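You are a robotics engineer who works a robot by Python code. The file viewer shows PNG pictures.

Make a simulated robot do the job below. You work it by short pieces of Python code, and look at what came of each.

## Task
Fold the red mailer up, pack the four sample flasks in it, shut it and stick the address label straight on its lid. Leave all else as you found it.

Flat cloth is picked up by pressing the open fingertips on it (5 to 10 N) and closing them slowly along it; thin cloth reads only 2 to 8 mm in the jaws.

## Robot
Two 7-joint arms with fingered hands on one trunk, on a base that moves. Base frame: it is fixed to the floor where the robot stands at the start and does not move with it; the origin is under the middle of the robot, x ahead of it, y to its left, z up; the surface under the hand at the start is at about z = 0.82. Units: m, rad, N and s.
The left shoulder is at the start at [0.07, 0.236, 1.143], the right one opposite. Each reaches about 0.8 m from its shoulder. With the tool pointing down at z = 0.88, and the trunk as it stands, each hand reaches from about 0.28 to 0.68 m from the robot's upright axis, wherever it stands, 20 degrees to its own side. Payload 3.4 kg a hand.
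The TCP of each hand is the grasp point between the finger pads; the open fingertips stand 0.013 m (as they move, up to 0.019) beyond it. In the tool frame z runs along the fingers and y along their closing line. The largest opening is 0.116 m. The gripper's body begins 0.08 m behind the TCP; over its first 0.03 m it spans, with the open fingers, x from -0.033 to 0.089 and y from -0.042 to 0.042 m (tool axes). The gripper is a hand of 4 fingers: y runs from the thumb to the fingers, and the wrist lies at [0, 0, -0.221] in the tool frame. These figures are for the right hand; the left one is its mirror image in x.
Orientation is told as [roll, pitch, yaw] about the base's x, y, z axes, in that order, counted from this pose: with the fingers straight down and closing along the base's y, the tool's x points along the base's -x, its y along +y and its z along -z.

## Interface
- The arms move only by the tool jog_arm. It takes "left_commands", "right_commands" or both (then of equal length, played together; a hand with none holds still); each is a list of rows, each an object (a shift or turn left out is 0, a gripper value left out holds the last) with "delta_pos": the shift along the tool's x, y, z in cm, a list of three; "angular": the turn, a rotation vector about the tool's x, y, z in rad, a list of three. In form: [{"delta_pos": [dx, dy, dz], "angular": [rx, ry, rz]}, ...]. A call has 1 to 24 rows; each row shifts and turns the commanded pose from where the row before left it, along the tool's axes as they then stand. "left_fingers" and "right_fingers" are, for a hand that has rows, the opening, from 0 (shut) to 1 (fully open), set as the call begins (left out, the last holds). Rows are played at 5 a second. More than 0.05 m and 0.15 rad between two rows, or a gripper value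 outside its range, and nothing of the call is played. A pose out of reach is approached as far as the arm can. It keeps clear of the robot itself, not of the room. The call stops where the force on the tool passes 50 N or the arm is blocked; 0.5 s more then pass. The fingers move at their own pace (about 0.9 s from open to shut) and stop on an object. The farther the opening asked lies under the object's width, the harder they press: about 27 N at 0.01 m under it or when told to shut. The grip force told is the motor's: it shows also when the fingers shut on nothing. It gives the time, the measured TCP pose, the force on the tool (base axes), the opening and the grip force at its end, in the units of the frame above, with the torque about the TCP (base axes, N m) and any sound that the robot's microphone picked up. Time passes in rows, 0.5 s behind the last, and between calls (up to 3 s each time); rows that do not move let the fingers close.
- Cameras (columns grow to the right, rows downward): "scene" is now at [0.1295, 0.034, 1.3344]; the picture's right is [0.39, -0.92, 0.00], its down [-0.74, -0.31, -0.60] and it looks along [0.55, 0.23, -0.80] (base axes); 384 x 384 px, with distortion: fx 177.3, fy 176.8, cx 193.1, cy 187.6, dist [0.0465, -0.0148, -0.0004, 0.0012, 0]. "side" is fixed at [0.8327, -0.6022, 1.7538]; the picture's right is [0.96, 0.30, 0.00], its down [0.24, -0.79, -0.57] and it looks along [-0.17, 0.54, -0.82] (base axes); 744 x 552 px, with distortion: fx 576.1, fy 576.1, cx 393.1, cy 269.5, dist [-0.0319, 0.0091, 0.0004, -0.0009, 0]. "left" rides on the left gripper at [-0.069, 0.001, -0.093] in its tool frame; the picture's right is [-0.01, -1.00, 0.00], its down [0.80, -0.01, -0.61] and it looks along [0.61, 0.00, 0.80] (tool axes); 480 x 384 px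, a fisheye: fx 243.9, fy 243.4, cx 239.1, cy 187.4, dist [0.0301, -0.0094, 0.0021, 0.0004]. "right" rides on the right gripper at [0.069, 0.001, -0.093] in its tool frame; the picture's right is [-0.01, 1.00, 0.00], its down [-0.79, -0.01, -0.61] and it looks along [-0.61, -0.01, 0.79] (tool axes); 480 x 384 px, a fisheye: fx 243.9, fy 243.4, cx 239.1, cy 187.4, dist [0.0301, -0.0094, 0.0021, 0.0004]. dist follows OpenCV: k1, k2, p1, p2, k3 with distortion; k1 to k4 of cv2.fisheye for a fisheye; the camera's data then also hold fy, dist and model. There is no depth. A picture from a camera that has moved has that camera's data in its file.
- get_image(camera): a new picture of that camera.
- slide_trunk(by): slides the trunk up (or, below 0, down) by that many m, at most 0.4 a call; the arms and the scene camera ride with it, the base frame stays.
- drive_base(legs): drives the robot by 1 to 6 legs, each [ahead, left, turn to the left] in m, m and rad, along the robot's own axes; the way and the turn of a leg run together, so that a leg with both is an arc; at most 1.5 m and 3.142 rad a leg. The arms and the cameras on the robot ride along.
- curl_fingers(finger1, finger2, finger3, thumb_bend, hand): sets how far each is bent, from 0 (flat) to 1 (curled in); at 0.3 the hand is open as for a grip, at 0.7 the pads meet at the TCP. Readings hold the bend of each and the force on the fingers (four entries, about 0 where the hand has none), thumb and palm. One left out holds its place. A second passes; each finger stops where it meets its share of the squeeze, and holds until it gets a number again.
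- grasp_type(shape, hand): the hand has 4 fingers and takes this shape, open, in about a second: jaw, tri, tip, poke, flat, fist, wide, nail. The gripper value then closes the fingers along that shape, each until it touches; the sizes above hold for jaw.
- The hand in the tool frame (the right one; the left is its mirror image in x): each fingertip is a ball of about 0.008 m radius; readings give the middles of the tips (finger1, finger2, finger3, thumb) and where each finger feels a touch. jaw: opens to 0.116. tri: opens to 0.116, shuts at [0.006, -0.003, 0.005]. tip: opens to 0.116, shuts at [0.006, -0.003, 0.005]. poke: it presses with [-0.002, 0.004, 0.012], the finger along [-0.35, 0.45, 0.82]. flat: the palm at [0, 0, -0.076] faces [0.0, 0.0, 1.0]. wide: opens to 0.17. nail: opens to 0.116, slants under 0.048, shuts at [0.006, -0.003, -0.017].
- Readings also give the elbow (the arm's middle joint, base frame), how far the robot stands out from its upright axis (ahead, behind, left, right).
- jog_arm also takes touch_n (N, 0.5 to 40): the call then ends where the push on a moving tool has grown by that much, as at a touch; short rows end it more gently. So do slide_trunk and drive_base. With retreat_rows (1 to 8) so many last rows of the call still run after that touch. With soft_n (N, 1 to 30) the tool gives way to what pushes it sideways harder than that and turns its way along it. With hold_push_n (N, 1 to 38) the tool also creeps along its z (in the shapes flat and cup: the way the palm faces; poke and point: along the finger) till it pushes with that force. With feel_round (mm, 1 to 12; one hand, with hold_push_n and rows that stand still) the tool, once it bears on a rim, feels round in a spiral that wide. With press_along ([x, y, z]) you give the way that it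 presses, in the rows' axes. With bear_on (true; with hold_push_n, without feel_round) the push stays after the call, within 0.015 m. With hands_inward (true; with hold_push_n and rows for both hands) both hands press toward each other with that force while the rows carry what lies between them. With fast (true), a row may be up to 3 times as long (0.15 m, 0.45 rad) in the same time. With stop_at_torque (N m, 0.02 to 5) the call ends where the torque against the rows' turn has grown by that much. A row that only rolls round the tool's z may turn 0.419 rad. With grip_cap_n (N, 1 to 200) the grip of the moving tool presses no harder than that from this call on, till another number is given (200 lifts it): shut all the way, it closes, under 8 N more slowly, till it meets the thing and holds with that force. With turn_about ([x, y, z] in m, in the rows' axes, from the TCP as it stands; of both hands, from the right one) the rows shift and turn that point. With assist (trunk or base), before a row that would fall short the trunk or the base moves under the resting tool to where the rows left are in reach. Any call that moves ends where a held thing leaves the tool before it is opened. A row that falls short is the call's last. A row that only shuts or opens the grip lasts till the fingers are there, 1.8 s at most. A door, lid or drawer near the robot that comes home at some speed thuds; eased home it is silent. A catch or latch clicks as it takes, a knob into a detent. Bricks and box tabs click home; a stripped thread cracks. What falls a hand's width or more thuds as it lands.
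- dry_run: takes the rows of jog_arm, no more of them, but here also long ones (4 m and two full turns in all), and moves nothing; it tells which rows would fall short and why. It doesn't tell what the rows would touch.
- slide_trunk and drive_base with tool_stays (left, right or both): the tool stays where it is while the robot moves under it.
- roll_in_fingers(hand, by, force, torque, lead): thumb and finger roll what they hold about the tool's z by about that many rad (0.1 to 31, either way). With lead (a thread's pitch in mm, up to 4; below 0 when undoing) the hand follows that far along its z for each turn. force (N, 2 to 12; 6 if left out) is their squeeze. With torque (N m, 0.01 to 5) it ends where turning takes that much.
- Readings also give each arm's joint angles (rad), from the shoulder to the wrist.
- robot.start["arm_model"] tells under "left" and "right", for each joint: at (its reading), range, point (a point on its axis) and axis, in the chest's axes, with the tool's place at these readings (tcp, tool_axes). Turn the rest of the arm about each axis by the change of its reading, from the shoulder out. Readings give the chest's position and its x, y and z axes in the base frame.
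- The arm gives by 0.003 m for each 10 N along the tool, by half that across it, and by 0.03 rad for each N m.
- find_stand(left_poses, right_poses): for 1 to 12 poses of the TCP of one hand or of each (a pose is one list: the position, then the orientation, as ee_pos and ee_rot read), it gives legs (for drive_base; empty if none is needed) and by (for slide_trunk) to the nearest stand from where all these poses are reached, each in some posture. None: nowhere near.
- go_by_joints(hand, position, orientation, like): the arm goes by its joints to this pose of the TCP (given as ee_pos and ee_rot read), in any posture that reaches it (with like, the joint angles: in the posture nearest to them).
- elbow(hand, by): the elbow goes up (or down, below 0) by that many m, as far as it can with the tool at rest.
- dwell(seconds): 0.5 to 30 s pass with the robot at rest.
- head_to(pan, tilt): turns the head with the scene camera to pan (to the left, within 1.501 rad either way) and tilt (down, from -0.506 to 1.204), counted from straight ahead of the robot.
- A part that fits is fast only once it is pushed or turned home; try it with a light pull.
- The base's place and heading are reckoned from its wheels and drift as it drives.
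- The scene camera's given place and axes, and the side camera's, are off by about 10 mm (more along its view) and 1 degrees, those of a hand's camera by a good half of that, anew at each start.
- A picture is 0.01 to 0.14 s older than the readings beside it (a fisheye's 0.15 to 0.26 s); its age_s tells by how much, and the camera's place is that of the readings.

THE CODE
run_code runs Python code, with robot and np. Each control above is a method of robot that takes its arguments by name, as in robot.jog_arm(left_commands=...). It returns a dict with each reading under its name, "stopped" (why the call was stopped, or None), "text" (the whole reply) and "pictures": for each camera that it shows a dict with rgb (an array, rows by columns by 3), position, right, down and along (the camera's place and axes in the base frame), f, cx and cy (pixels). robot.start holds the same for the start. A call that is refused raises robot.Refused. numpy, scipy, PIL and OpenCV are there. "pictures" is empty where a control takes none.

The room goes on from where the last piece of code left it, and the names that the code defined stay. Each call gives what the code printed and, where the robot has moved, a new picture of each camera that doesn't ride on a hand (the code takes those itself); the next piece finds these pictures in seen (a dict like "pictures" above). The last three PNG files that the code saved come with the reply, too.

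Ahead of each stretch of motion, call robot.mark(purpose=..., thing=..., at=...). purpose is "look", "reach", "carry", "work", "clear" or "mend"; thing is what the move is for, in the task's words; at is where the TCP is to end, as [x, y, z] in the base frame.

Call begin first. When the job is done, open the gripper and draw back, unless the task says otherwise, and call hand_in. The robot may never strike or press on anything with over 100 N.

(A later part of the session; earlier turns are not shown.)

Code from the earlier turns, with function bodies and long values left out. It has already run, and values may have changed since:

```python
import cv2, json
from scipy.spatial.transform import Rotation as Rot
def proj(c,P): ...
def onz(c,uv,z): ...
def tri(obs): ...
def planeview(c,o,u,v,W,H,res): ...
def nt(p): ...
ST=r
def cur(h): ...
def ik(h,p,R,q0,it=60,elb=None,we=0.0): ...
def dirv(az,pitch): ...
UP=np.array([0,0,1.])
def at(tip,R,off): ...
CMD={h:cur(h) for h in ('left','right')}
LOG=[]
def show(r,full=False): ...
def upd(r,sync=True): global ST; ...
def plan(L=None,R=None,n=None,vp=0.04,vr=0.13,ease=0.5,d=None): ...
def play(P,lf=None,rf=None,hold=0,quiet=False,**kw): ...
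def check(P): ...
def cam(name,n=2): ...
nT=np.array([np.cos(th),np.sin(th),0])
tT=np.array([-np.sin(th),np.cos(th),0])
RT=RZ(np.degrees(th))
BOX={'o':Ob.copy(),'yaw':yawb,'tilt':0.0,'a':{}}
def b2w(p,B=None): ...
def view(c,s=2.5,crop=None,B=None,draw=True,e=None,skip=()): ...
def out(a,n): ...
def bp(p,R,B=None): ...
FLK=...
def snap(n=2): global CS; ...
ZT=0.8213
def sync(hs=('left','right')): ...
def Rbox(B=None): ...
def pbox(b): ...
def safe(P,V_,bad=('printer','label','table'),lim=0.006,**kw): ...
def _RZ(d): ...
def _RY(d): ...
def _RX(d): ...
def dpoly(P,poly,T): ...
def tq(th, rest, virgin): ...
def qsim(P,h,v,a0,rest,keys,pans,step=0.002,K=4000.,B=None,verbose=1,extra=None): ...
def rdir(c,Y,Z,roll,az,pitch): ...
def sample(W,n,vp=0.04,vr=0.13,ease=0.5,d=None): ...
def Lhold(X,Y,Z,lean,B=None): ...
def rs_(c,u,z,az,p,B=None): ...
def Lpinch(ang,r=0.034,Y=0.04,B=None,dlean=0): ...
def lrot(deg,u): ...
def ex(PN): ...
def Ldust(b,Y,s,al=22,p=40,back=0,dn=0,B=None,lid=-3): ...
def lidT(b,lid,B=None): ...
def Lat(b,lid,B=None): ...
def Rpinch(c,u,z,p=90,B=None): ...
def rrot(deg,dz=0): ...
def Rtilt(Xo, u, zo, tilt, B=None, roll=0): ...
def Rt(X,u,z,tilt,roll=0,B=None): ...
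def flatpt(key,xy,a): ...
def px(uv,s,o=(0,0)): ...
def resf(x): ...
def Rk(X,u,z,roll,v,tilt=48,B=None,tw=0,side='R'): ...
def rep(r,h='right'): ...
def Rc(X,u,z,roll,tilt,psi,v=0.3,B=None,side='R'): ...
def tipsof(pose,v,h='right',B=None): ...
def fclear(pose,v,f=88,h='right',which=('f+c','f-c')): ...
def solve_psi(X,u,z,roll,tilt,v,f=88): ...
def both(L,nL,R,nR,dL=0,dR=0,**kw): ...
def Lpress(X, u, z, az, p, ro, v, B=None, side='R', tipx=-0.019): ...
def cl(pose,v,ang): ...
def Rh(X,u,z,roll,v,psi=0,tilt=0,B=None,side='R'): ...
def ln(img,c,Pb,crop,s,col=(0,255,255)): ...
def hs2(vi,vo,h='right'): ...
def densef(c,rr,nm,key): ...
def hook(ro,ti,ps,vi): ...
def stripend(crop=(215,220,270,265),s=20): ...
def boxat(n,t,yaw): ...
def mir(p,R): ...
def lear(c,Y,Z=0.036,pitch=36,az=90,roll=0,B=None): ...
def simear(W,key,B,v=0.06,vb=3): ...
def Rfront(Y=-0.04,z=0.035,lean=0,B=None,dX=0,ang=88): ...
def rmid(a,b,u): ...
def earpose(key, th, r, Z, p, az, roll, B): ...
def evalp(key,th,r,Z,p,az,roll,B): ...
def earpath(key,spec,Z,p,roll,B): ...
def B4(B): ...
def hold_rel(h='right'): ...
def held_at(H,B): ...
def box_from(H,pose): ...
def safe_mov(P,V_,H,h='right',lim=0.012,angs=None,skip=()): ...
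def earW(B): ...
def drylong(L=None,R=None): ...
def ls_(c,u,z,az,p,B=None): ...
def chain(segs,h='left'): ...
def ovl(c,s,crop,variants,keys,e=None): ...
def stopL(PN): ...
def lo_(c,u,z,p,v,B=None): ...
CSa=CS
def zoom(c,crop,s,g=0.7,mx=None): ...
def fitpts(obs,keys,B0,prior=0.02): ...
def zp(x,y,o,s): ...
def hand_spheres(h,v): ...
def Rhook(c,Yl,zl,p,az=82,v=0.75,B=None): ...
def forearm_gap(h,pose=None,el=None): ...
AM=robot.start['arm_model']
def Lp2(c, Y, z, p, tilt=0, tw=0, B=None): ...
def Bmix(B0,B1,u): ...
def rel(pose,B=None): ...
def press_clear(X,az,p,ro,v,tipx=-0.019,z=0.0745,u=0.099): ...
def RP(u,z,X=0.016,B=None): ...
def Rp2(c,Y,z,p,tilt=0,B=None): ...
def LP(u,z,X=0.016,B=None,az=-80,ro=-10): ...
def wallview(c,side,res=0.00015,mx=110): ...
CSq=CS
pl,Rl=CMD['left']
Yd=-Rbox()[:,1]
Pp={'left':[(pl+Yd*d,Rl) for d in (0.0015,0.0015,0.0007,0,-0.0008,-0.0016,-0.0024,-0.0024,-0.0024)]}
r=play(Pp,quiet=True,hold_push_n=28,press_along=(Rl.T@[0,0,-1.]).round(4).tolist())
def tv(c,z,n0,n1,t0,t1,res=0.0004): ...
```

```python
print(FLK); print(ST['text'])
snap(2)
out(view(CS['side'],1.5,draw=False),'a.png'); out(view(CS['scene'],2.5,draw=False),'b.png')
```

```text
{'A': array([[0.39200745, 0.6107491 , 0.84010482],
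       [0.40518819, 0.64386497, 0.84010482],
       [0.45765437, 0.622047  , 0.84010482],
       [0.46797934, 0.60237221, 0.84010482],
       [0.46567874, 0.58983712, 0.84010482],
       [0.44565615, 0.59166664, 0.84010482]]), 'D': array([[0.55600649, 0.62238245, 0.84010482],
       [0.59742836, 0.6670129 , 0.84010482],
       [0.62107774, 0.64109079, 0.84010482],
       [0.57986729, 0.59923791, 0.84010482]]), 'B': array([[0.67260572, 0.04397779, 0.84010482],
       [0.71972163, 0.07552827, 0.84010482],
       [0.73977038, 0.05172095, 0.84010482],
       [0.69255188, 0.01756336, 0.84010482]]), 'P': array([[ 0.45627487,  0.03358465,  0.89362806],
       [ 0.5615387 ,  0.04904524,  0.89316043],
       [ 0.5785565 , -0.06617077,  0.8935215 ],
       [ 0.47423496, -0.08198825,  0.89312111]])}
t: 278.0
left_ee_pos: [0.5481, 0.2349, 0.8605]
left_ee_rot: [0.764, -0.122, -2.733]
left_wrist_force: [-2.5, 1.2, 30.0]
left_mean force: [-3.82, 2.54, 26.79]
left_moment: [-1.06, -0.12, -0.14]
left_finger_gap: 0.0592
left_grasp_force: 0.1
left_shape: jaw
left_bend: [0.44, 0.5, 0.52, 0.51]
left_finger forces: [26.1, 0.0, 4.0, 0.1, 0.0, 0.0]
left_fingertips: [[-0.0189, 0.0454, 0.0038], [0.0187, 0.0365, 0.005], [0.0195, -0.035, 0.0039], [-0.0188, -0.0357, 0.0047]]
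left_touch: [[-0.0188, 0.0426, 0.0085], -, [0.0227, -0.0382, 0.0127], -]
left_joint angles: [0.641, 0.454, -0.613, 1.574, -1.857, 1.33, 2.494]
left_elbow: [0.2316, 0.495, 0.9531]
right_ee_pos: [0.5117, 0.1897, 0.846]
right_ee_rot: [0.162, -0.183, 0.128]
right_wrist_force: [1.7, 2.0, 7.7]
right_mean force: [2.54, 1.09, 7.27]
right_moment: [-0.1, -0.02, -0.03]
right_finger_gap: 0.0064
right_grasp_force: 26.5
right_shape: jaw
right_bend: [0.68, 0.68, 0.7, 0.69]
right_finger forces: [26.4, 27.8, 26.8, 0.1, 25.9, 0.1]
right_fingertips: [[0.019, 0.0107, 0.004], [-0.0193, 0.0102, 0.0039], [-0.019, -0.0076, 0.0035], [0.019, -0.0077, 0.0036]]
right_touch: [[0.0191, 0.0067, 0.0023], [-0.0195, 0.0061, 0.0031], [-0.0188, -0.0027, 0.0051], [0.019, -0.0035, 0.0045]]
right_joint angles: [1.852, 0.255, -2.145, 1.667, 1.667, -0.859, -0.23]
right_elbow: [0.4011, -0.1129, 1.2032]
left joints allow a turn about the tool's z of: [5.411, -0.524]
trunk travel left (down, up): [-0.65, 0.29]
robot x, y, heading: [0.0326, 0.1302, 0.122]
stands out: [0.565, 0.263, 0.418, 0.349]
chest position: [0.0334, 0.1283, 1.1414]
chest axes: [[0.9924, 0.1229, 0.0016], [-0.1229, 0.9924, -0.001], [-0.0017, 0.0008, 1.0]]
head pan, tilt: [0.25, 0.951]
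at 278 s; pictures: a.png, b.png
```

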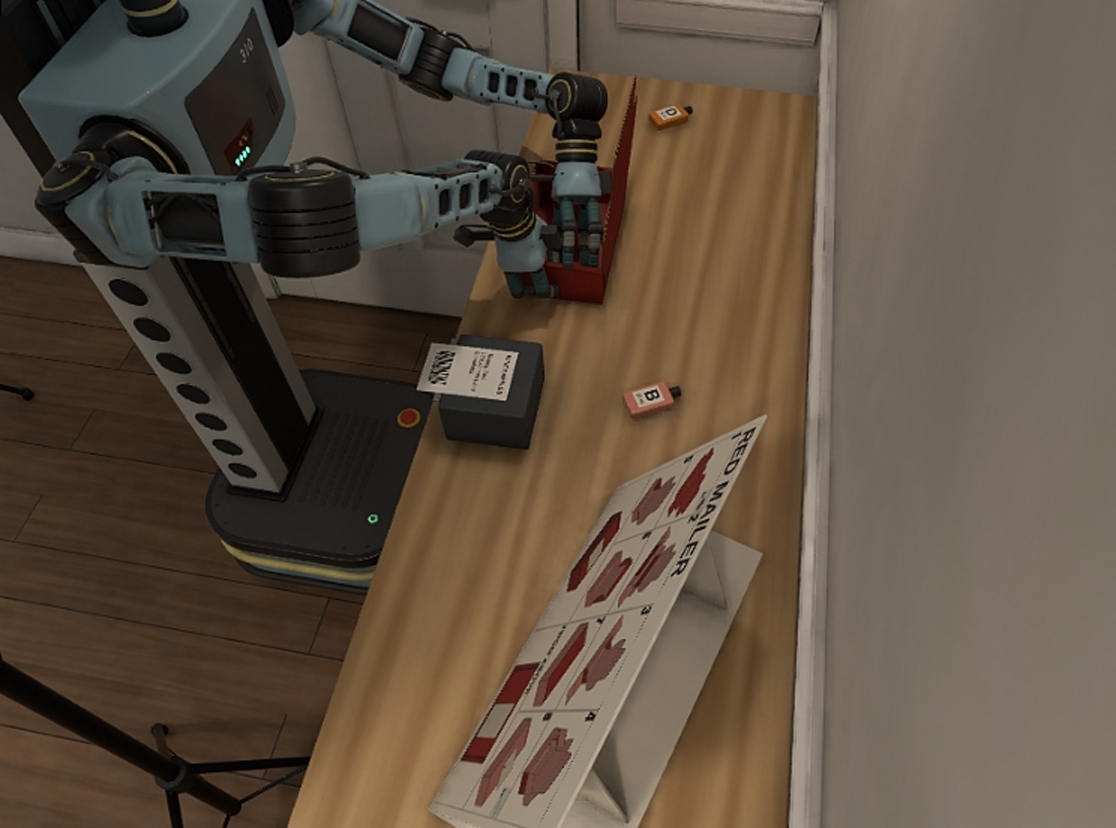

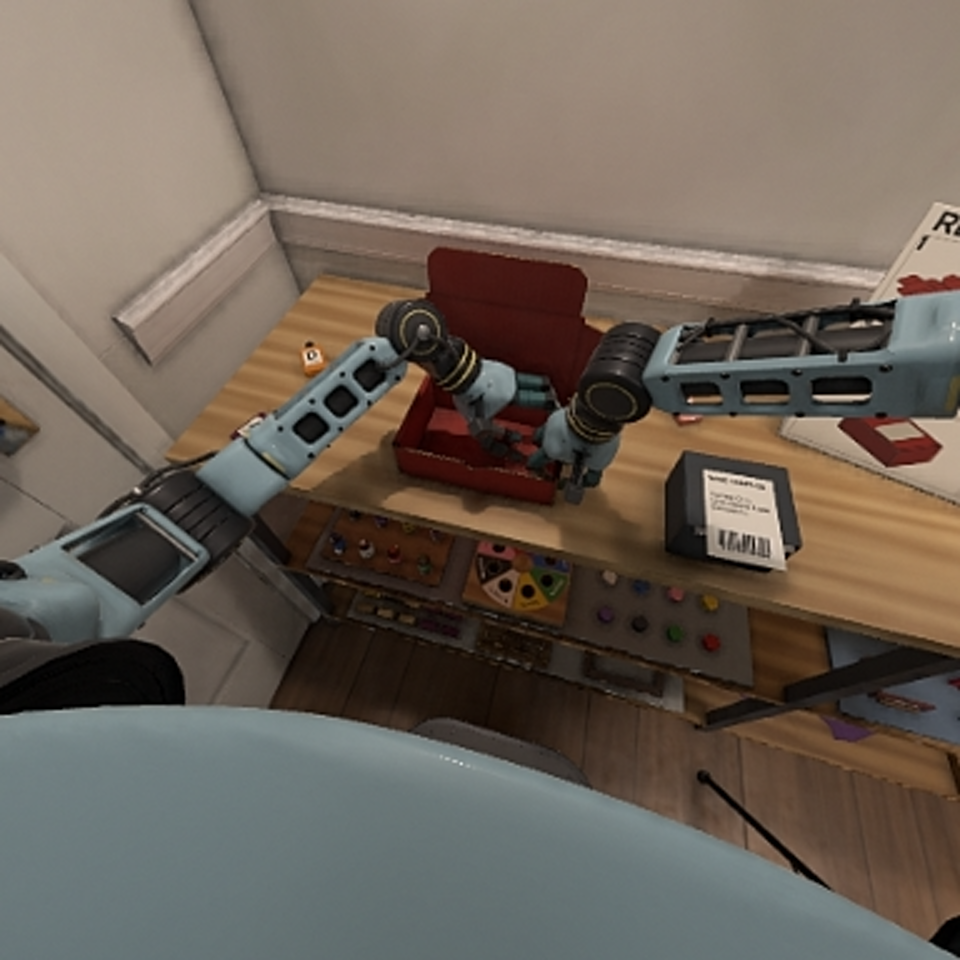

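```python
zt=ZT+0.0188
A_=np.array([onz(CSa['scene'],zp(x,y,(85,155),16),zt) for x,y in [(105,320),(305,160),(430,235),(222,400)]])
print(nt(A_), nt(A_.mean(0)))
for k in 'BD': 
    F=FLK[k]; print(k,nt(F),nt(F.mean(0)))
out(np.hstack([tv(CS['side'],zt,0.62,0.80,-0.13,0.05,0.0003),tv(CS['side'],zt,0.57,0.75,0.47,0.65,0.0003)]),'a.png')
out(np.hstack([tv(CSa['scene'],zt,0.41,0.59,0.47,0.65,0.0003),tv(CS['scene'],zt,0.57,0.75,0.47,0.65,0.0003)]),'b.png')
print(AM['left']['range'])
```

```text
[[0.4725 0.5957]
 [0.5272 0.5788]
 [0.5137 0.539 ]
 [0.4589 0.5582]] [0.493  0.5679]
B [[ 0.673  -0.0374]
 [ 0.7236 -0.0117]
 [ 0.7406 -0.0378]
 [ 0.6896 -0.066 ]] [ 0.7067 -0.0382]
D [[0.6269 0.5509]
 [0.6734 0.5902]
 [0.6938 0.5616]
 [0.6478 0.525 ]] [0.6605 0.5569]
[[-1.15192, 2.96706], [-0.40143, 2.56563], [-2.56563, 2.56563], [0.03491, 2.51327], [-2.86234, 2.86234], [-2.00713, 2.00713], [-3.00197, 3.00197]]
at 278 s; pictures: a.png, b.png
```

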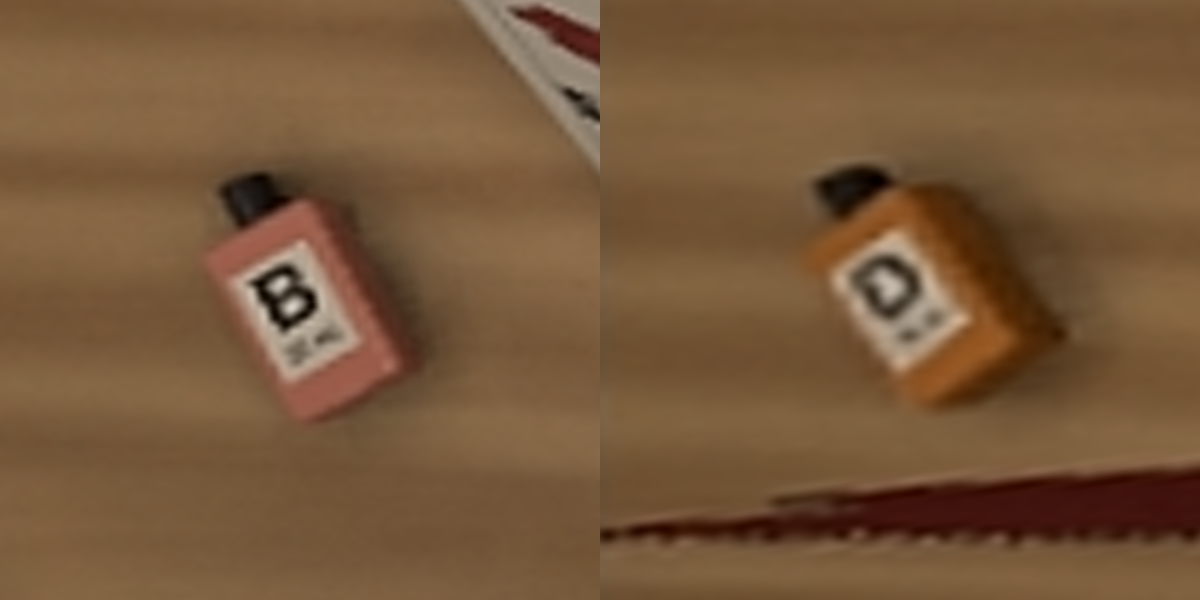

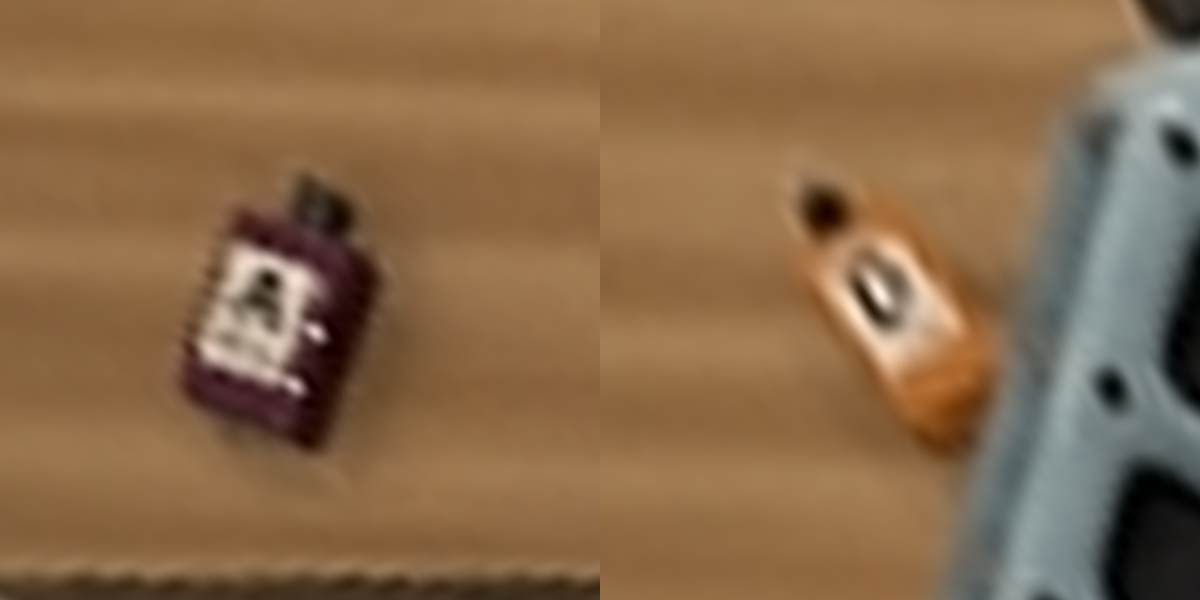

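```python
pc,e=tri([(CS['side'],np.array([766,416])/1.5),(CS['scene'],np.array([935,203])/2.5)]); print('card top left',(pc@RT).round(3),e)
print('card bottom left',(onz(CS['side'],np.array([618,487])/1.5,ZT)@RT).round(3))
rep(ST,'left'); rep(ST,'right')
def Rdown(h,az):
    # vertical hand, camera toward -az (toward the robot for az=0); az in table frame
    d=RT@dirv(az,0); x=d if h=='left' else -d; z=-UP
    return np.stack([x,np.cross(z,x),z],1)
def TP(n,t,z): return n*nT+t*tT+np.array([0,0,ZT+z])
FA=(0.497,0.5735,-19); FB=(0.707,-0.0365,29); FD=(0.6605,0.559,39)
def over(h,F,z): return TP(F[0],F[1],z+0.005),Rdown(h,F[2])
sv=dict(CMD)
CMD['left']=(cur('left')[0]-[0,0,0.011],Rl)
pl=cur('left')[0]
L1=[(pl+[0,0,0.012],Rl),(pl+Rbox()@np.array([-0.005,0.03,0.055]),Rl)]
P1=plan(L=L1,n=5)
safe(P1,{'left':0.5,'right':0.0},skip=())
CMD['left']=P1['left'][-1]
RA=Rdown('left',FA[2])
L2=[(b2w([-0.02,0.07,0.135]),rmid(Rl,RA,0.3)),(TP(0.505,0.50,0.14),rmid(Rl,RA,0.8)),over('left',FA,0.07)]
pr,Rr=CMD['right']; RB=Rdown('right',FB[2])
R2=[(pr+[0,0,0.004],Rr),(pr+[0,0,0.05]-Rr[:,2]*0.03,Rr),(TP(0.56,0.05,0.14),rmid(Rr,RB,0.4)),(TP(0.68,-0.02,0.12),RB),over('right',FB,0.07)]
P2=both(L2,15,R2,14,dR=2)
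safe(P2,{'left':0.5,'right':0.36},show=0.01)
CMD.update(sv)
CMD['left']=(cur('left')[0]-[0,0,0.011],Rl)
drylong(L=L1+L2+[over('left',FA,0.0105)],R=R2+[over('right',FB,0.0105)])
CMD.update(sv)
```

```text
card top left [ 0.83  -0.22   1.083] [0.8, 0.8]
card bottom left [ 0.689 -0.169  0.821]
left tips [[16.0, -104.7, 69.5], [49.3, -88.8, 57.9], [29.2, -40.1, 9.5], [-7.3, -51.2, 13.1]] F [-3.5  3.  26.8] [0.44, 0.5, 0.52, 0.51]
right tips [[-39.4, -96.2, 18.6], [-1.7, -96.2, 25.5], [-1.3, -113.8, 23.1], [-38.7, -114.4, 16.0]] F [2.6 0.8 7.3] [0.68, 0.68, 0.7, 0.69]
{'l table:f-ctip': (0.0062, 0), 'l table:f-omid': (0.005, 0), 'l table:f-otip': (0.0018, 0), 'l base:f-cmid': (0.0069, 0), 'l base:f-ctip': (0.0037, 0), 'l base:f-omid': (0.0025, 0), 'l base:f-otip': (-0.0007, 0), 'l ebR:f+cmid': (0.0069, 0), 'l ebR:f+ctip': (-0.0005, 0), 'l ebR:f+omid': (0.0078, 0), 'l ebR:f+otip': (0.0051, 0), 'l oR:f+cmid': (0.0006, 0), 'l oR:f+ctip': (-0.0033, 0), 'l sR:f+cmid': (-0.0036, 0), 'l sR:f+ctip': (-0.006, 0), 'l sR:f+omid': (0.0047, 0), 'l sR:f+otip': (0.0045, 0), 'l iR:f+cmid': (-0.0036, 0), 'l iR:f+ctip': (-0.0089, 0), 'l iR:f+omid': (0.0047, 0), 'l iR:f+otip': (0.0023, 0), 'hands': (0.0076, 0, 'f+cmid', 'f+oprox')}
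{'r table:f+ctip': (0.0066, 0), 'r table:f-cmid': (0.004, 0), 'r table:f-ctip': (-0.0022, 1), 'r table:f-otip': (0.0044, 1), 'r base:f+ctip': (0.0041, 0), 'r f:f+cprox': (0.0063, 0), 'r f:f+cmid': (0.0085, 0), 'hands': (0.023, 0, 'f+ctip', 'palm'), 'r dR:f+omid': (0.0074, 10)}
right hand would fall short: row 5, 6 (row 5: the arm is stretched; short by 0.024 m and 0.0 rad; no clear posture reaches the last pose from here; it does with the base 0.1 m ahead and 0.0 to the left; it does with the tool turned by [0.314, -0.419, 0.0] rad about the base axes; with assist the robot looks for a place from which the rows are in reach)
at 278 s; pictures: scene, side
```

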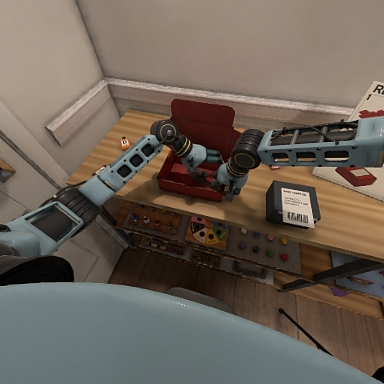

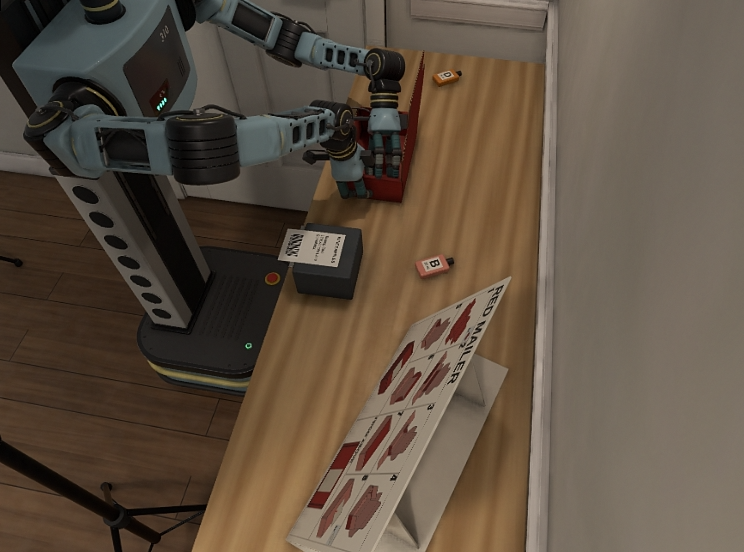

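```python
def over(h,F,z,lean=0,dl=0):
    R=Rdown(h,F[2]); ax=RT@dirv(F[2]+90,0); R=Rot.from_rotvec(-ax*np.radians(lean)).as_matrix()@R
    d=RT@dirv(F[2],0); zg=0.0105 if lean==0 else 0.0095+0.019*np.sin(np.radians(lean))
    tip=TP(F[0],F[1],zg)+dl*d-R[:,2]*(z-0.0105)
    return at(tip,R,[0,0,0.005])
for le in (6,8,10,12):
    print(le,over('right',FB,0.0105,le,-0.003)[1][:,2].round(2),end=' ')
    drylong(R=[R2[1],R2[2],over('right',FB,0.07,le,-0.003),over('right',FB,0.0105,le,-0.003)])
drylong(L=L1+[over('left',FD,0.07),over('left',FD,0.0105)])
```

```text
6 [ 0.08  0.06 -0.99] every row is in reach
8 [ 0.11  0.08 -0.99] every row is in reach
10 [ 0.14  0.1  -0.98] every row is in reach
12 [ 0.17  0.12 -0.98] every row is in reach
every row is in reach
at 278 s; pictures: scene, side
```

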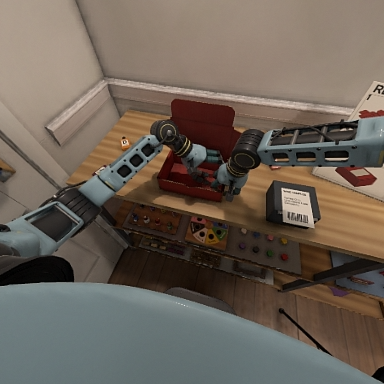

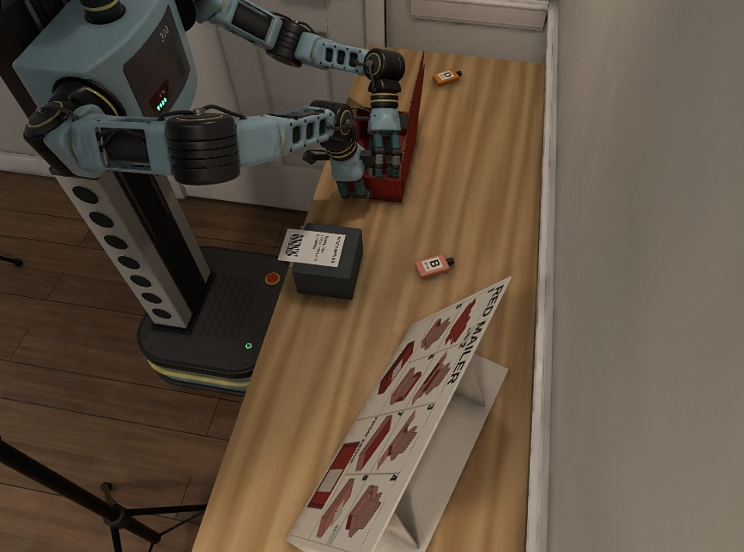

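```python
CMD['left']=(cur('left')[0]-[0,0,0.011],Rl)
P1=plan(L=L1,n=5)
robot.mark(purpose='clear',thing='red mailer',at=list(L1[-1][0]))
r=play(P1); sync(['left']); print(CMD['left'][0]-cur('left')[0])
snap(2)
out(np.hstack([zoom(CS['left'],(0,0,480,384),1.6),zoom(CS['right'],(0,0,480,384),1.6)]),'a.png')
```

```text
t: 280.1
left_ee_pos: [0.5414, 0.2643, 0.9146]
left_ee_rot: [0.722, -0.12, -2.723]
left_wrist_force: [-0.2, 0.8, -0.5]
left_finger_gap: 0.0574
left_grasp_force: 0.0
left_finger forces: [0.0, 0.0, 0.0, 0.0, 0.0, 0.1]
left_joint angles: [0.709, 0.534, -0.56, 1.681, -1.799, 1.463, 2.592]
left_elbow: [0.2374, 0.5179, 0.9735]
right_ee_pos: [0.5119, 0.1896, 0.8459]
right_ee_rot: [0.162, -0.181, 0.128]
right_wrist_force: [-1.3, 0.4, 8.8]
right_finger_gap: 0.0065
right_grasp_force: 26.7
right_finger forces: [26.5, 27.0, 27.2, 0.1, 25.9, 0.0]
right_touch: [[0.0196, 0.0071, 0.0024], [-0.0193, 0.0049, 0.0025], [-0.0191, -0.0031, 0.0048], [0.0186, -0.0032, 0.004]]
right_joint angles: [1.857, 0.258, -2.143, 1.679, 1.665, -0.859, -0.223]
right_elbow: [0.4021, -0.1136, 1.2042]
left joints allow a turn about the tool's z of: [5.585, -0.698]
left off plan mm [ 1.7  0.2 -0.9] deg 0.3
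[0. 0. 0.]
at 280 s; pictures: scene, side, a.png
```

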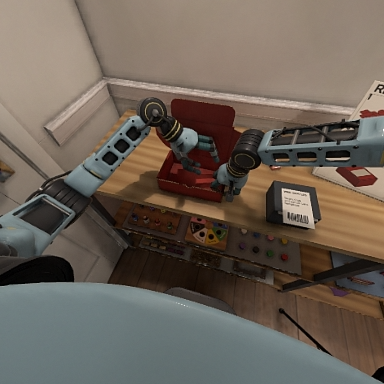

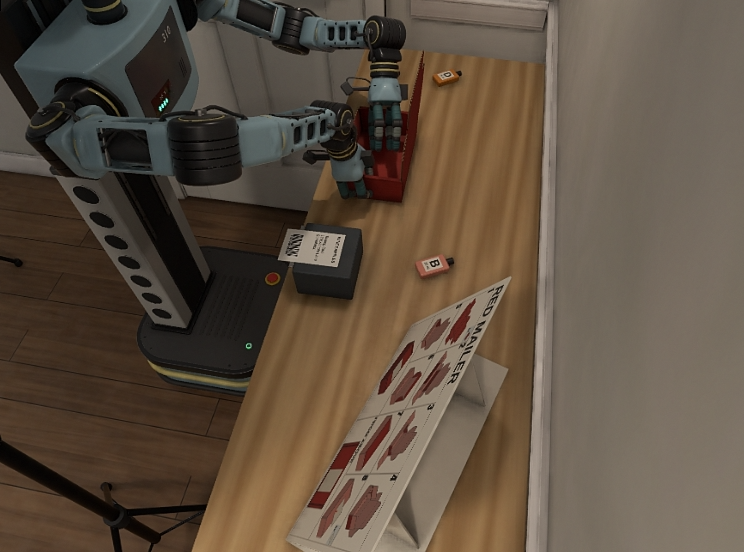

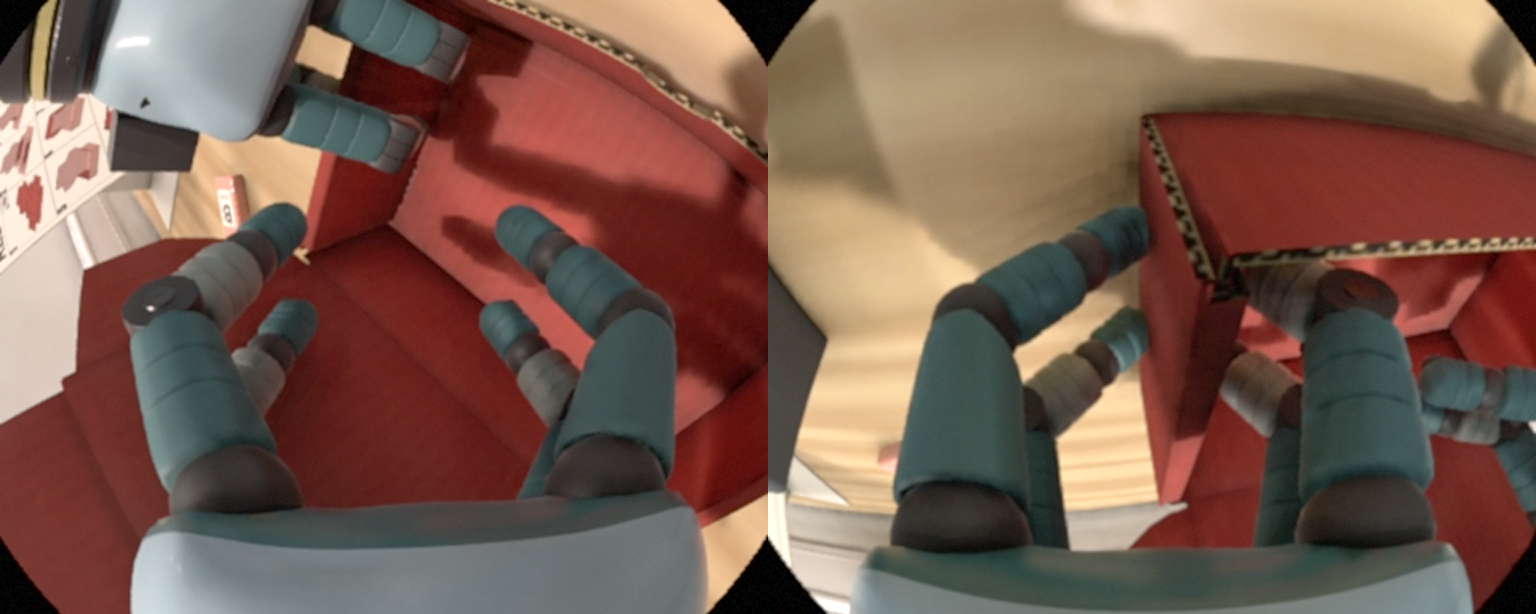

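```python
pr,Rr=CMD['right']; RB=over('right',FB,0.07,7)[1]
L2=[(b2w([-0.02,0.06,0.135]),rmid(Rl,RA,0.35)),(TP(0.505,0.50,0.135),rmid(Rl,RA,0.85)),over('left',FA,0.07)]
PR=chain([([(pr+[0,0,0.006],Rr)],dict(n=2)),([(pr+[0,0,0.006]-Rr[:,2]*0.04,Rr),(pr+[0,0,0.03]-Rr[:,2]*0.06,Rr),(TP(0.585,0.03,0.125),rmid(Rr,RB,0.6)),(TP(0.675,-0.04,0.10),RB),over('right',FB,0.07,7,-0.002)],dict(n=15))],'right')['right']
PL=plan(L=L2,n=len(PR))['left']
P2={'left':PL,'right':PR}; print(len(PL),len(PR))
ok=safe(P2,{'left':0.5,'right':0.45},show=0.012); check(P2)
# elbow estimate for the left arm
def chestT(): return np.array(ST['chest position']),np.array(ST['chest axes']).T
def armsim(P,h):
    c,Rc=chestT(); q=np.array(ST[h+'_joint angles']); o=[]
    for p,R in P[h]:
        q,e,pts=ik(h,Rc.T@(p-c),Rc.T@R,q); o.append((q.round(2),round(e,4),((c+Rc@pts[3])@RT).round(3)))
    return o
for x in armsim(P2,'left')[::4]: print(x)
```

```text
17 17
{'r table:f+ctip': (0.0105, 0), 'r table:f-cmid': (0.0065, 0), 'r table:f-ctip': (-0.0001, 0), 'r table:f-otip': (0.0065, 0), 'r base:f+ctip': (0.008, 0), 'r f:f+cprox': (0.0065, 0), 'r f:f+cmid': (0.0082, 2), 'hands': (0.0209, 0, 'f+ctip', 'palm'), 'r iR:f+ctip': (0.0111, 4), 'r iR:f+otip': (0.0117, 3), 'r sR:f+ctip': (0.0111, 4)}
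17 rows: every row is in reach
(array([ 0.73,  0.55, -0.56,  1.69, -1.78,  1.5 ,  2.57]), np.float64(0.0), array([0.296, 0.49 , 0.978]))
(array([ 0.82,  0.71, -0.53,  1.76, -1.69,  1.75,  2.43]), np.float64(0.0), array([0.293, 0.527, 1.012]))
(array([ 0.82,  0.94, -0.49,  1.74, -1.67,  1.9 ,  2.07]), np.float64(0.0), array([0.261, 0.572, 1.043]))
(array([ 0.8 ,  1.13, -0.49,  1.69, -1.75,  1.93,  1.68]), np.float64(0.0), array([0.227, 0.601, 1.07 ]))
(array([ 0.64,  1.24, -0.51,  1.64, -1.82,  1.74,  1.46]), np.float64(0.0), array([0.198, 0.613, 1.075]))
at 280 s; pictures: scene, side
```

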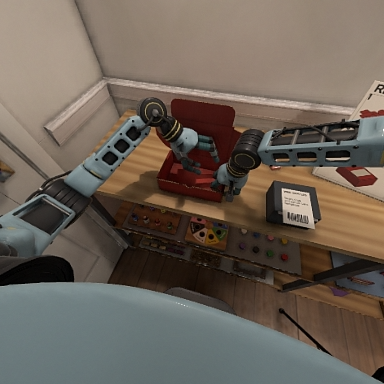

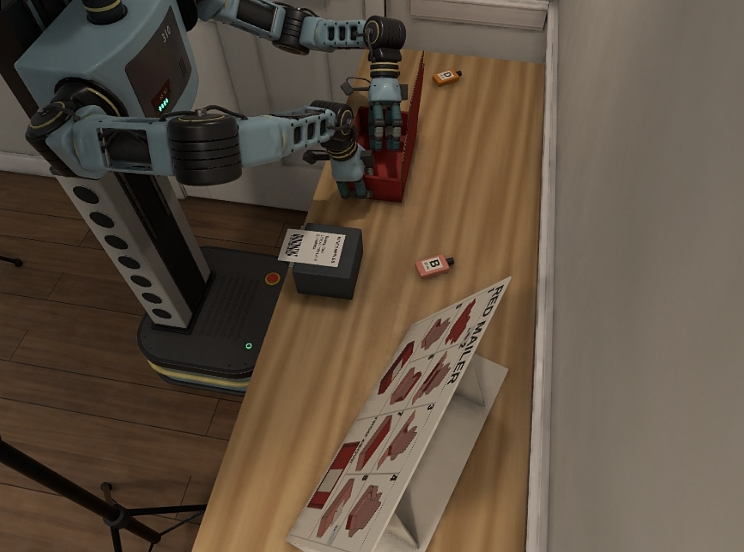

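```python
def wallview(c,t,n0=-0.2,n1=0.7,z0=0.7,z1=1.4,res=0.0015):
    im=planeview(c,n0*nT+t*tT+[0,0,z1],nT,-UP,int((n1-n0)/res),int((z1-z0)/res),res).copy()
    for n in np.arange(n0,n1,0.1): cv2.putText(im,'%.1f'%n,(int((n-n0)/res),12),0,0.4,(255,255,0)); cv2.line(im,(int((n-n0)/res),0),(int((n-n0)/res),20),(255,255,0))
    for z in np.arange(z0,z1,0.1): cv2.putText(im,'%.1f'%z,(0,int((z1-z)/res)),0,0.4,(0,255,255))
    return im
out(np.vstack([np.hstack([wallview(CS['side'],0.72),wallview(CS['scene'],0.72)]),np.hstack([wallview(CSa['side'],0.72),wallview(CSa['scene'],0.72)])]),'a.png')
els=np.array([np.array(l['left_elbow'])@RT for l in LOG if 'left_elbow' in l]); i=np.argsort(-els[:,1])[:6]; print(els[i].round(3))
```

```text
[[0.117 0.635 1.147]
 [0.115 0.633 1.174]
 [0.128 0.633 1.159]
 [0.124 0.633 1.129]
 [0.148 0.632 1.136]
 [0.148 0.632 1.136]]
at 280 s; pictures: a.png
```

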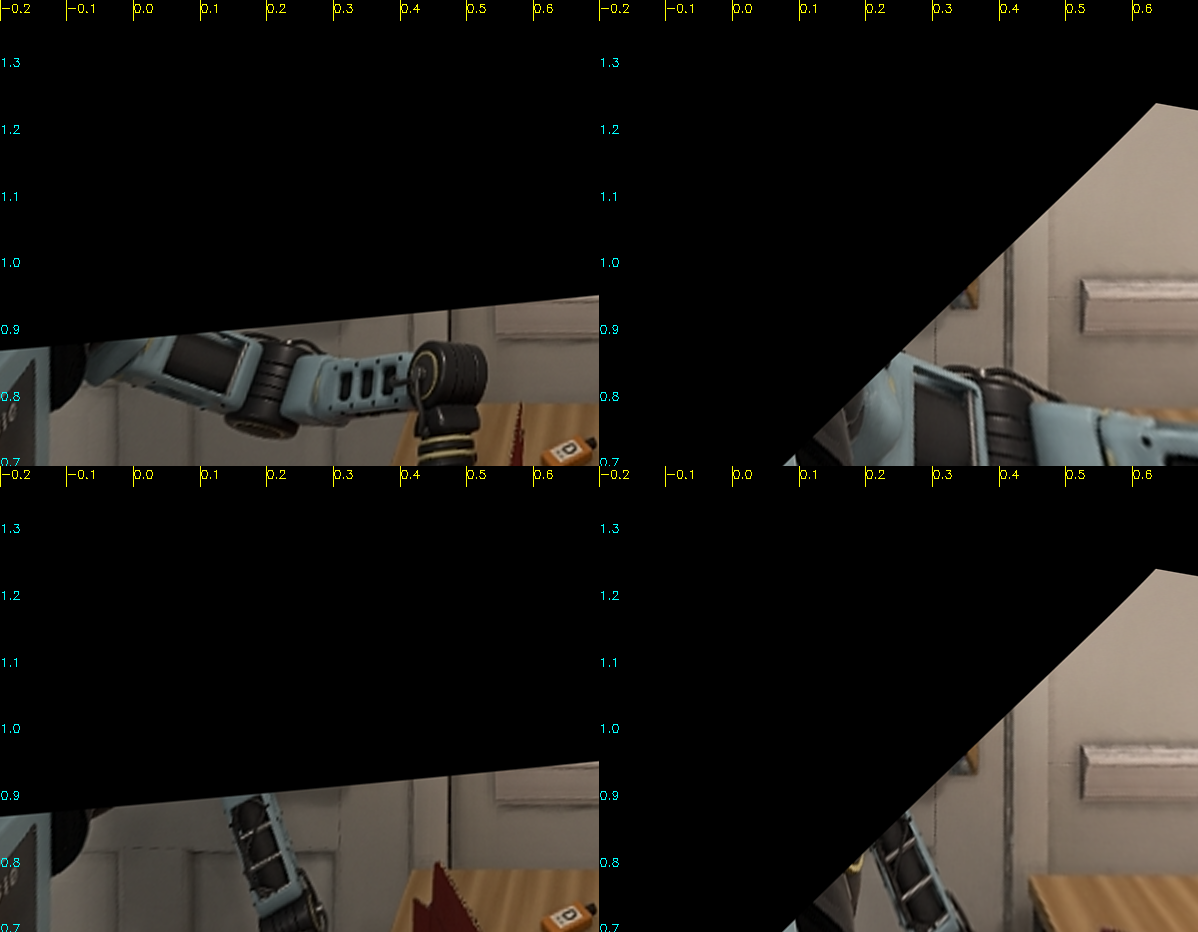

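```python
cands=[]
for k,v in list(globals().items()):
    if isinstance(v,dict):
        if 'rgb' in v and 'position' in v: cands.append((k,v))
        else:
            for kk,vv in list(v.items()):
                if isinstance(vv,dict) and 'rgb' in vv and 'position' in vv and 'model' in vv: cands.append((k+'.'+str(kk),vv))
hp=0.30*nT+0.69*tT+[0,0,1.03]
good=[]
for k,c in cands:
    try:
        uv=proj(c,hp); H,W=np.array(c['rgb']).shape[:2]
        if np.all(np.isfinite(uv)) and 15<uv[0]<W-15 and 15<uv[1]<H-15 and (hp-c['position'])@c['along']>0: good.append((k,c)); print(k,uv.round(),(np.array(c['position'])@RT).round(2))
    except Exception as e: pass
print(len(cands))
ims=[wallview(c,0.72,-0.1,0.6,0.8,1.3,0.0018) for k,c in good[:9]]
while len(ims)%3: ims.append(ims[0]*0)
if ims: out(np.vstack([np.hstack(ims[i:i+3]) for i in range(0,len(ims),3)]),'a.png')
```

```text
48
at 280 s; pictures: none, as the robot has not moved
```

```python
robot.mark(purpose='look',thing='sample flask A',at=list(cur('left')[0]))
r=upd(robot.head_to(pan=0.8,tilt=0.8),False); show(r)
snap(3); out(view(CS['scene'],3,draw=False),'a.png'); out(np.hstack([wallview(CS['scene'],0.72,-0.1,0.6,0.8,1.3,0.001)]),'b.png')
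```

```text
t: 281.5
left_ee_pos: [0.5415, 0.2642, 0.9145]
left_ee_rot: [0.722, -0.12, -2.723]
left_wrist_force: [0.8, 0.0, -0.7]
left_finger_gap: 0.0574
left_grasp_force: 0.0
left_finger forces: [0.0, 0.0, 0.1, 0.1, 0.1, 0.0]
left_joint angles: [0.709, 0.534, -0.56, 1.679, -1.799, 1.463, 2.592]
left_elbow: [0.2374, 0.5179, 0.9735]
right_ee_pos: [0.5119, 0.1896, 0.846]
right_ee_rot: [0.16, -0.18, 0.126]
right_wrist_force: [-0.8, -0.1, 10.3]
right_finger_gap: 0.006
right_grasp_force: 27.0
right_finger forces: [25.8, 27.0, 27.8, 0.0, 24.4, 0.0]
right_touch: [[0.0189, 0.0053, 0.0034], [-0.0186, 0.0055, 0.0039], [-0.0192, -0.0043, 0.0043], [0.0195, -0.0035, 0.0039]]
right_joint angles: [1.857, 0.258, -2.143, 1.679, 1.665, -0.859, -0.223]
right_elbow: [0.4021, -0.1136, 1.2042]
at 281 s; pictures: scene, side, a.png, b.png
```

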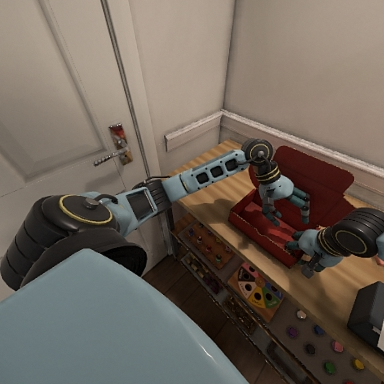

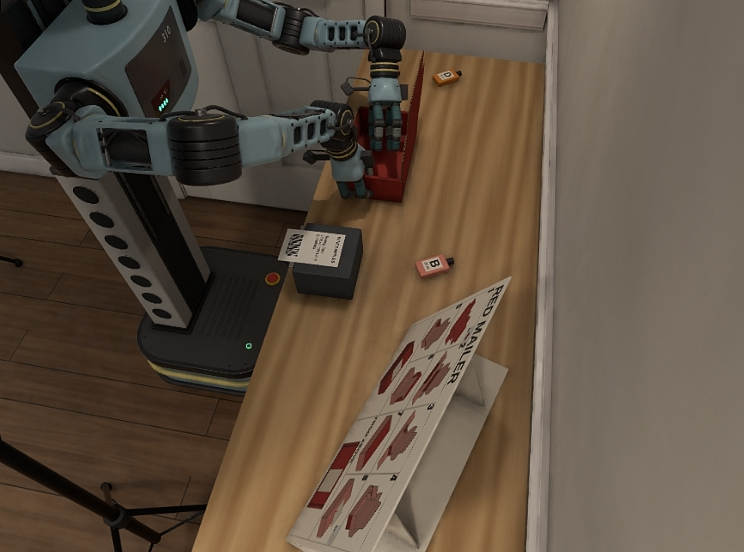

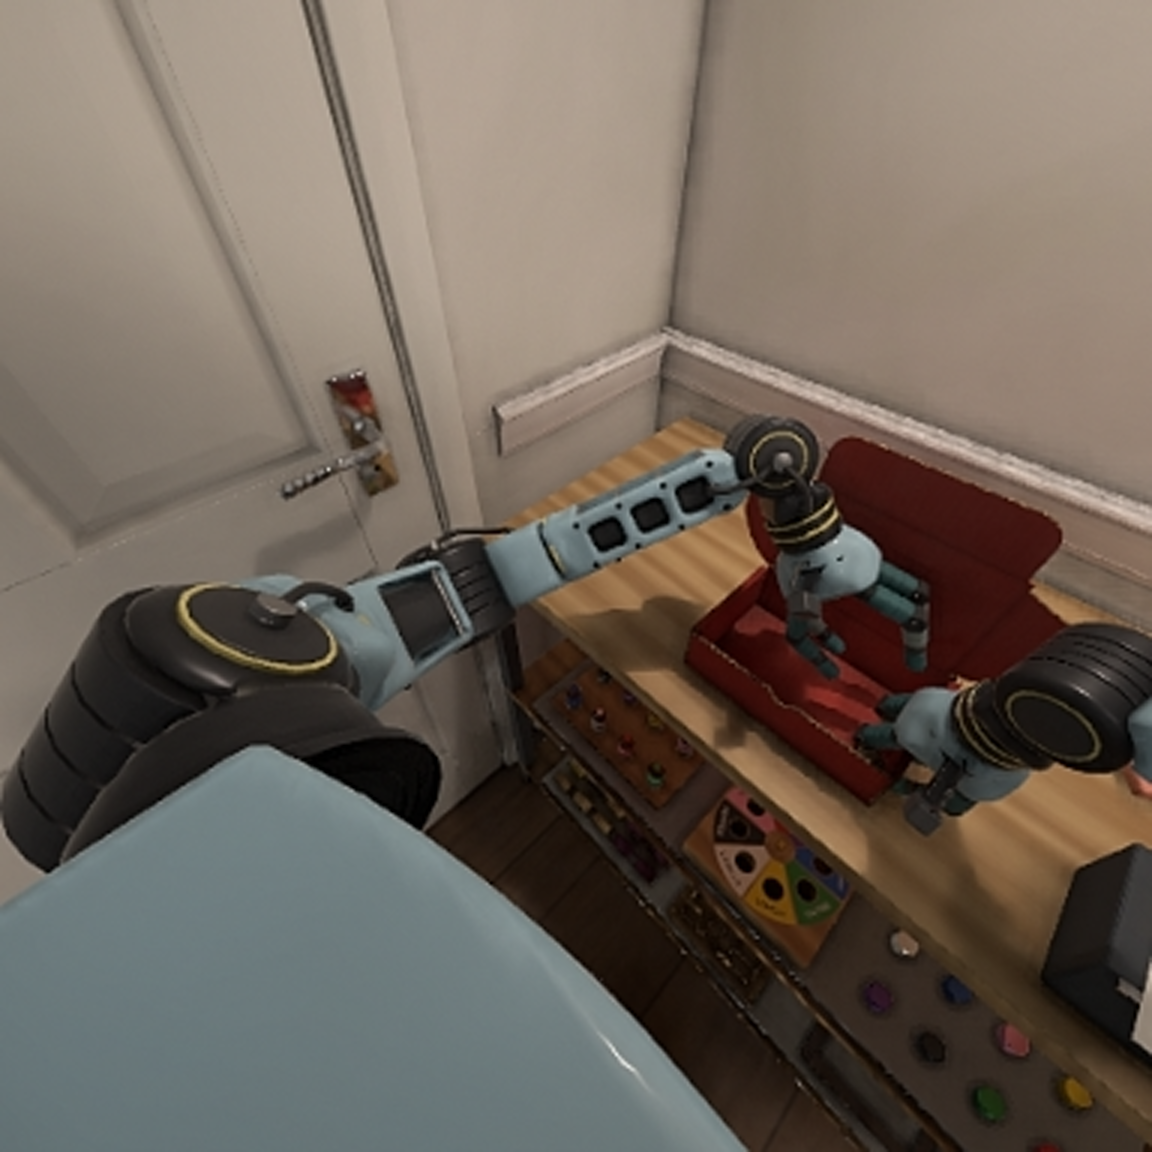

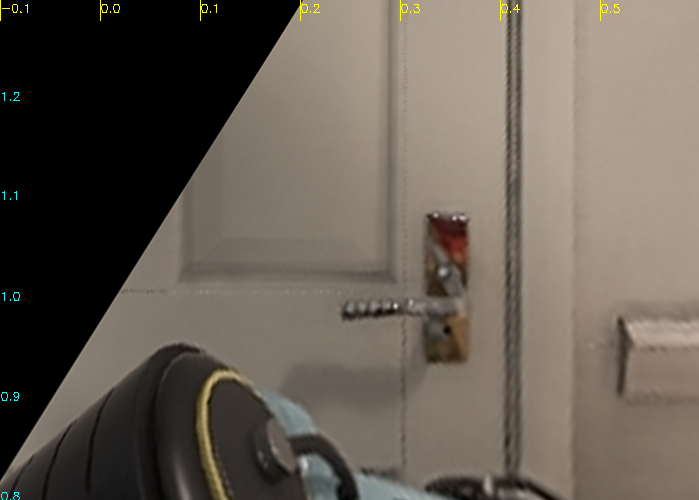

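```python
def family(h,pose,q0,zs):
    c,Rc=chestT(); q=np.array(q0); p,R=pose
    q,e,pts=ik(h,Rc.T@(p-c),Rc.T@R,q)
    for z in zs:
        for _ in range(30):
            tgt=pts[3].copy(); tgt[2]=z-c[2]
            q,e,pts=ik(h,Rc.T@(p-c),Rc.T@R,q,it=5,elb=tgt,we=8.0)
        q,e,pts=ik(h,Rc.T@(p-c),Rc.T@R,q)
        print('  ',z,q.round(2),round(e,4),((c+Rc@pts[3])@RT).round(3))
q0=ST['left_joint angles']
for nm,ps in [('now',CMD['left']),('row7',P2['left'][7]),('row10',P2['left'][10]),('hoverA',over('left',FA,0.07)),('gripA',over('left',FA,0.0105)),('gripD',over('left',FD,0.0105)),('box',bp([-0.004,0.033,0.02],RT.T@Rdown('left',0)))]:
    print(nm,(ps[0]@RT).round(3)); family('left',ps,q0,[1.0,1.1,1.2,1.26])
```

```text
now [0.569 0.197 0.915]
   1.0 [ 0.82  0.64 -0.74  1.66 -1.67  1.33  2.61] 0.0 [0.3   0.507 0.999]
   1.1 [ 1.35  0.84 -1.47  1.66 -1.24  0.93  2.56] 0.0 [0.316 0.544 1.099]
   1.2 [ 1.92  0.73 -2.22  1.66 -0.63  0.63  2.24] 0.0 [0.33  0.524 1.199]
   1.26 [ 2.13  0.54 -2.57  1.66 -0.05  0.55  1.84] 0.0001 [0.336 0.485 1.25 ]
row7 [0.519 0.374 0.957]
   1.0 [ 0.74  0.75 -0.33  1.76 -1.8   2.01  2.15] 0.0 [0.277 0.538 1.006]
   1.1 [ 1.18  1.09 -1.01  1.76 -1.43  1.61  2.17] 0.0 [0.259 0.59  1.099]
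   1.2 [ 2.08  1.09 -2.12  1.76 -1.07  1.27  2.05] 0.0 [0.253 0.591 1.199]
   1.26 [ 2.39  0.93 -2.57  1.76 -0.82  1.09  1.92] 0.0001 [0.255 0.568 1.254]
row10 [0.509 0.466 0.956]
   1.0 [ 0.75  0.97 -0.37  1.71 -1.79  2.01  1.85] 0.0 [0.248 0.579 1.041]
   1.1 [ 1.07  1.19 -0.86  1.71 -1.55  1.77  1.87] 0.0 [0.234 0.604 1.099]
   1.2 [ 2.19  1.2  -2.23  1.71 -1.2   1.42  1.8 ] 0.0 [0.225 0.605 1.197]
   1.26 [ 2.44  1.09 -2.57  1.71 -1.05  1.3   1.74] 0.0001 [0.227 0.594 1.232]
hoverA [0.497 0.574 0.896]
   1.0 [ 0.44  0.93 -0.06  1.64 -2.17  2.01  1.33] 0.0 [0.214 0.577 1.004]
   1.1 [ 0.85  1.32 -0.8   1.64 -1.73  1.65  1.48] 0.0 [0.196 0.619 1.098]
   1.2 [ 2.28  1.29 -2.49  1.64 -1.4   1.33  1.48] 0.0 [0.203 0.616 1.184]
   1.26 [ 2.33  1.27 -2.57  1.64 -1.37  1.31  1.47] 0.0 [0.204 0.615 1.191]
gripA [0.497 0.574 0.837]
   1.0 [ 0.34  0.96 -0.14  1.6  -2.15  1.82  1.34] 0.0 [0.198 0.58  1.   ]
   1.1 [ 0.91  1.32 -1.04  1.6  -1.73  1.46  1.48] 0.0 [0.198 0.618 1.097]
   1.2 [ 2.16  1.22 -2.57  1.6  -1.37  1.14  1.47] 0.0001 [0.22  0.611 1.181]
   1.26 [ 2.16  1.22 -2.57  1.6  -1.37  1.14  1.47] 0.0001 [0.22  0.611 1.181]
gripD [0.66  0.559 0.837]
   1.0 [ 1.36  0.38 -0.56  0.12 -2.51  1.47  1.93] 0.0055 [0.377 0.447 1.111]
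   1.1 [ 1.36  0.38 -0.52  0.12 -2.55  1.47  1.93] 0.0055 [0.376 0.447 1.111]
   1.2 [ 1.35  0.37 -0.35  0.12 -2.73  1.48  1.92] 0.0055 [0.376 0.449 1.112]
   1.26 [ 1.35  0.36 -0.21  0.12 -2.86  1.48  1.91] 0.0054 [0.376 0.45  1.112]
box [0.549 0.267 0.842]
   1.0 [ 0.91  0.49 -0.91  1.58 -2.17  1.84  2.38] 0.0 [0.328 0.466 0.999]
   1.1 [ 1.39  0.63 -1.57  1.58 -1.71  1.47  2.52] 0.0 [0.352 0.497 1.099]
   1.2 [ 1.87  0.49 -2.22  1.58 -1.27  1.08  2.49] 0.0 [0.364 0.467 1.199]
   1.26 [ 2.08  0.28 -2.57  1.58 -0.9   0.85  2.34] 0.0001 [0.363 0.418 1.251]
at 281 s; pictures: none, as the robot has not moved
```

```python
robot.mark(purpose='reach',thing='sample flask A',at=list(over('left',FA,0.0105)[0]))
r=upd(robot.elbow(hand='left',by=0.22),False); show(r); sync(['left'])
print((np.array(ST['left_elbow'])@RT).round(3))
PL=plan(L=L2,n=len(PR))['left']; P2={'left':PL,'right':PR}
for x in armsim(P2,'left')[::4]: print(x)
```

```text
t: 283.6
left_ee_pos: [0.5418, 0.2654, 0.9136]
left_ee_rot: [0.724, -0.117, -2.724]
left_wrist_force: [-0.2, -0.1, -0.3]
left_finger_gap: 0.0574
left_grasp_force: 0.1
left_finger forces: [0.1, 0.0, 0.0, 0.0, 0.0, 0.0]
left_joint angles: [1.861, 0.761, -2.15, 1.676, -0.73, 0.649, 2.3]
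left_elbow: [0.2631, 0.5656, 1.1883]
right_ee_pos: [0.512, 0.1896, 0.846]
right_ee_rot: [0.16, -0.18, 0.124]
right_wrist_force: [-1.1, 0.7, 9.8]
right_finger_gap: 0.006
right_grasp_force: 26.9
right_finger forces: [25.9, 27.4, 27.9, 0.0, 24.7, 0.1]
right_touch: [[0.0193, 0.0058, 0.0034], [-0.0185, 0.0061, 0.0029], [-0.0186, -0.0041, 0.0041], [0.019, -0.0032, 0.0045]]
right_joint angles: [1.855, 0.253, -2.15, 1.676, 1.665, -0.852, -0.222]
right_elbow: [0.4033, -0.1123, 1.2049]
[0.329 0.53  1.188]
(array([ 1.89,  0.78, -2.16,  1.68, -0.74,  0.7 ,  2.29]), np.float64(0.0), array([0.323, 0.534, 1.197]))
(array([ 2.1 ,  0.91, -2.23,  1.76, -0.86,  0.99,  2.2 ]), np.float64(0.0), array([0.286, 0.562, 1.223]))
(array([ 2.23,  1.09, -2.32,  1.75, -1.04,  1.26,  1.94]), np.float64(0.0), array([0.244, 0.592, 1.218]))
(array([ 2.32,  1.23, -2.39,  1.69, -1.26,  1.43,  1.65]), np.float64(0.0), array([0.212, 0.61 , 1.204]))
(array([ 2.25,  1.29, -2.47,  1.64, -1.41,  1.33,  1.48]), np.float64(0.0), array([0.203, 0.617, 1.185]))
at 284 s; pictures: scene, side
```

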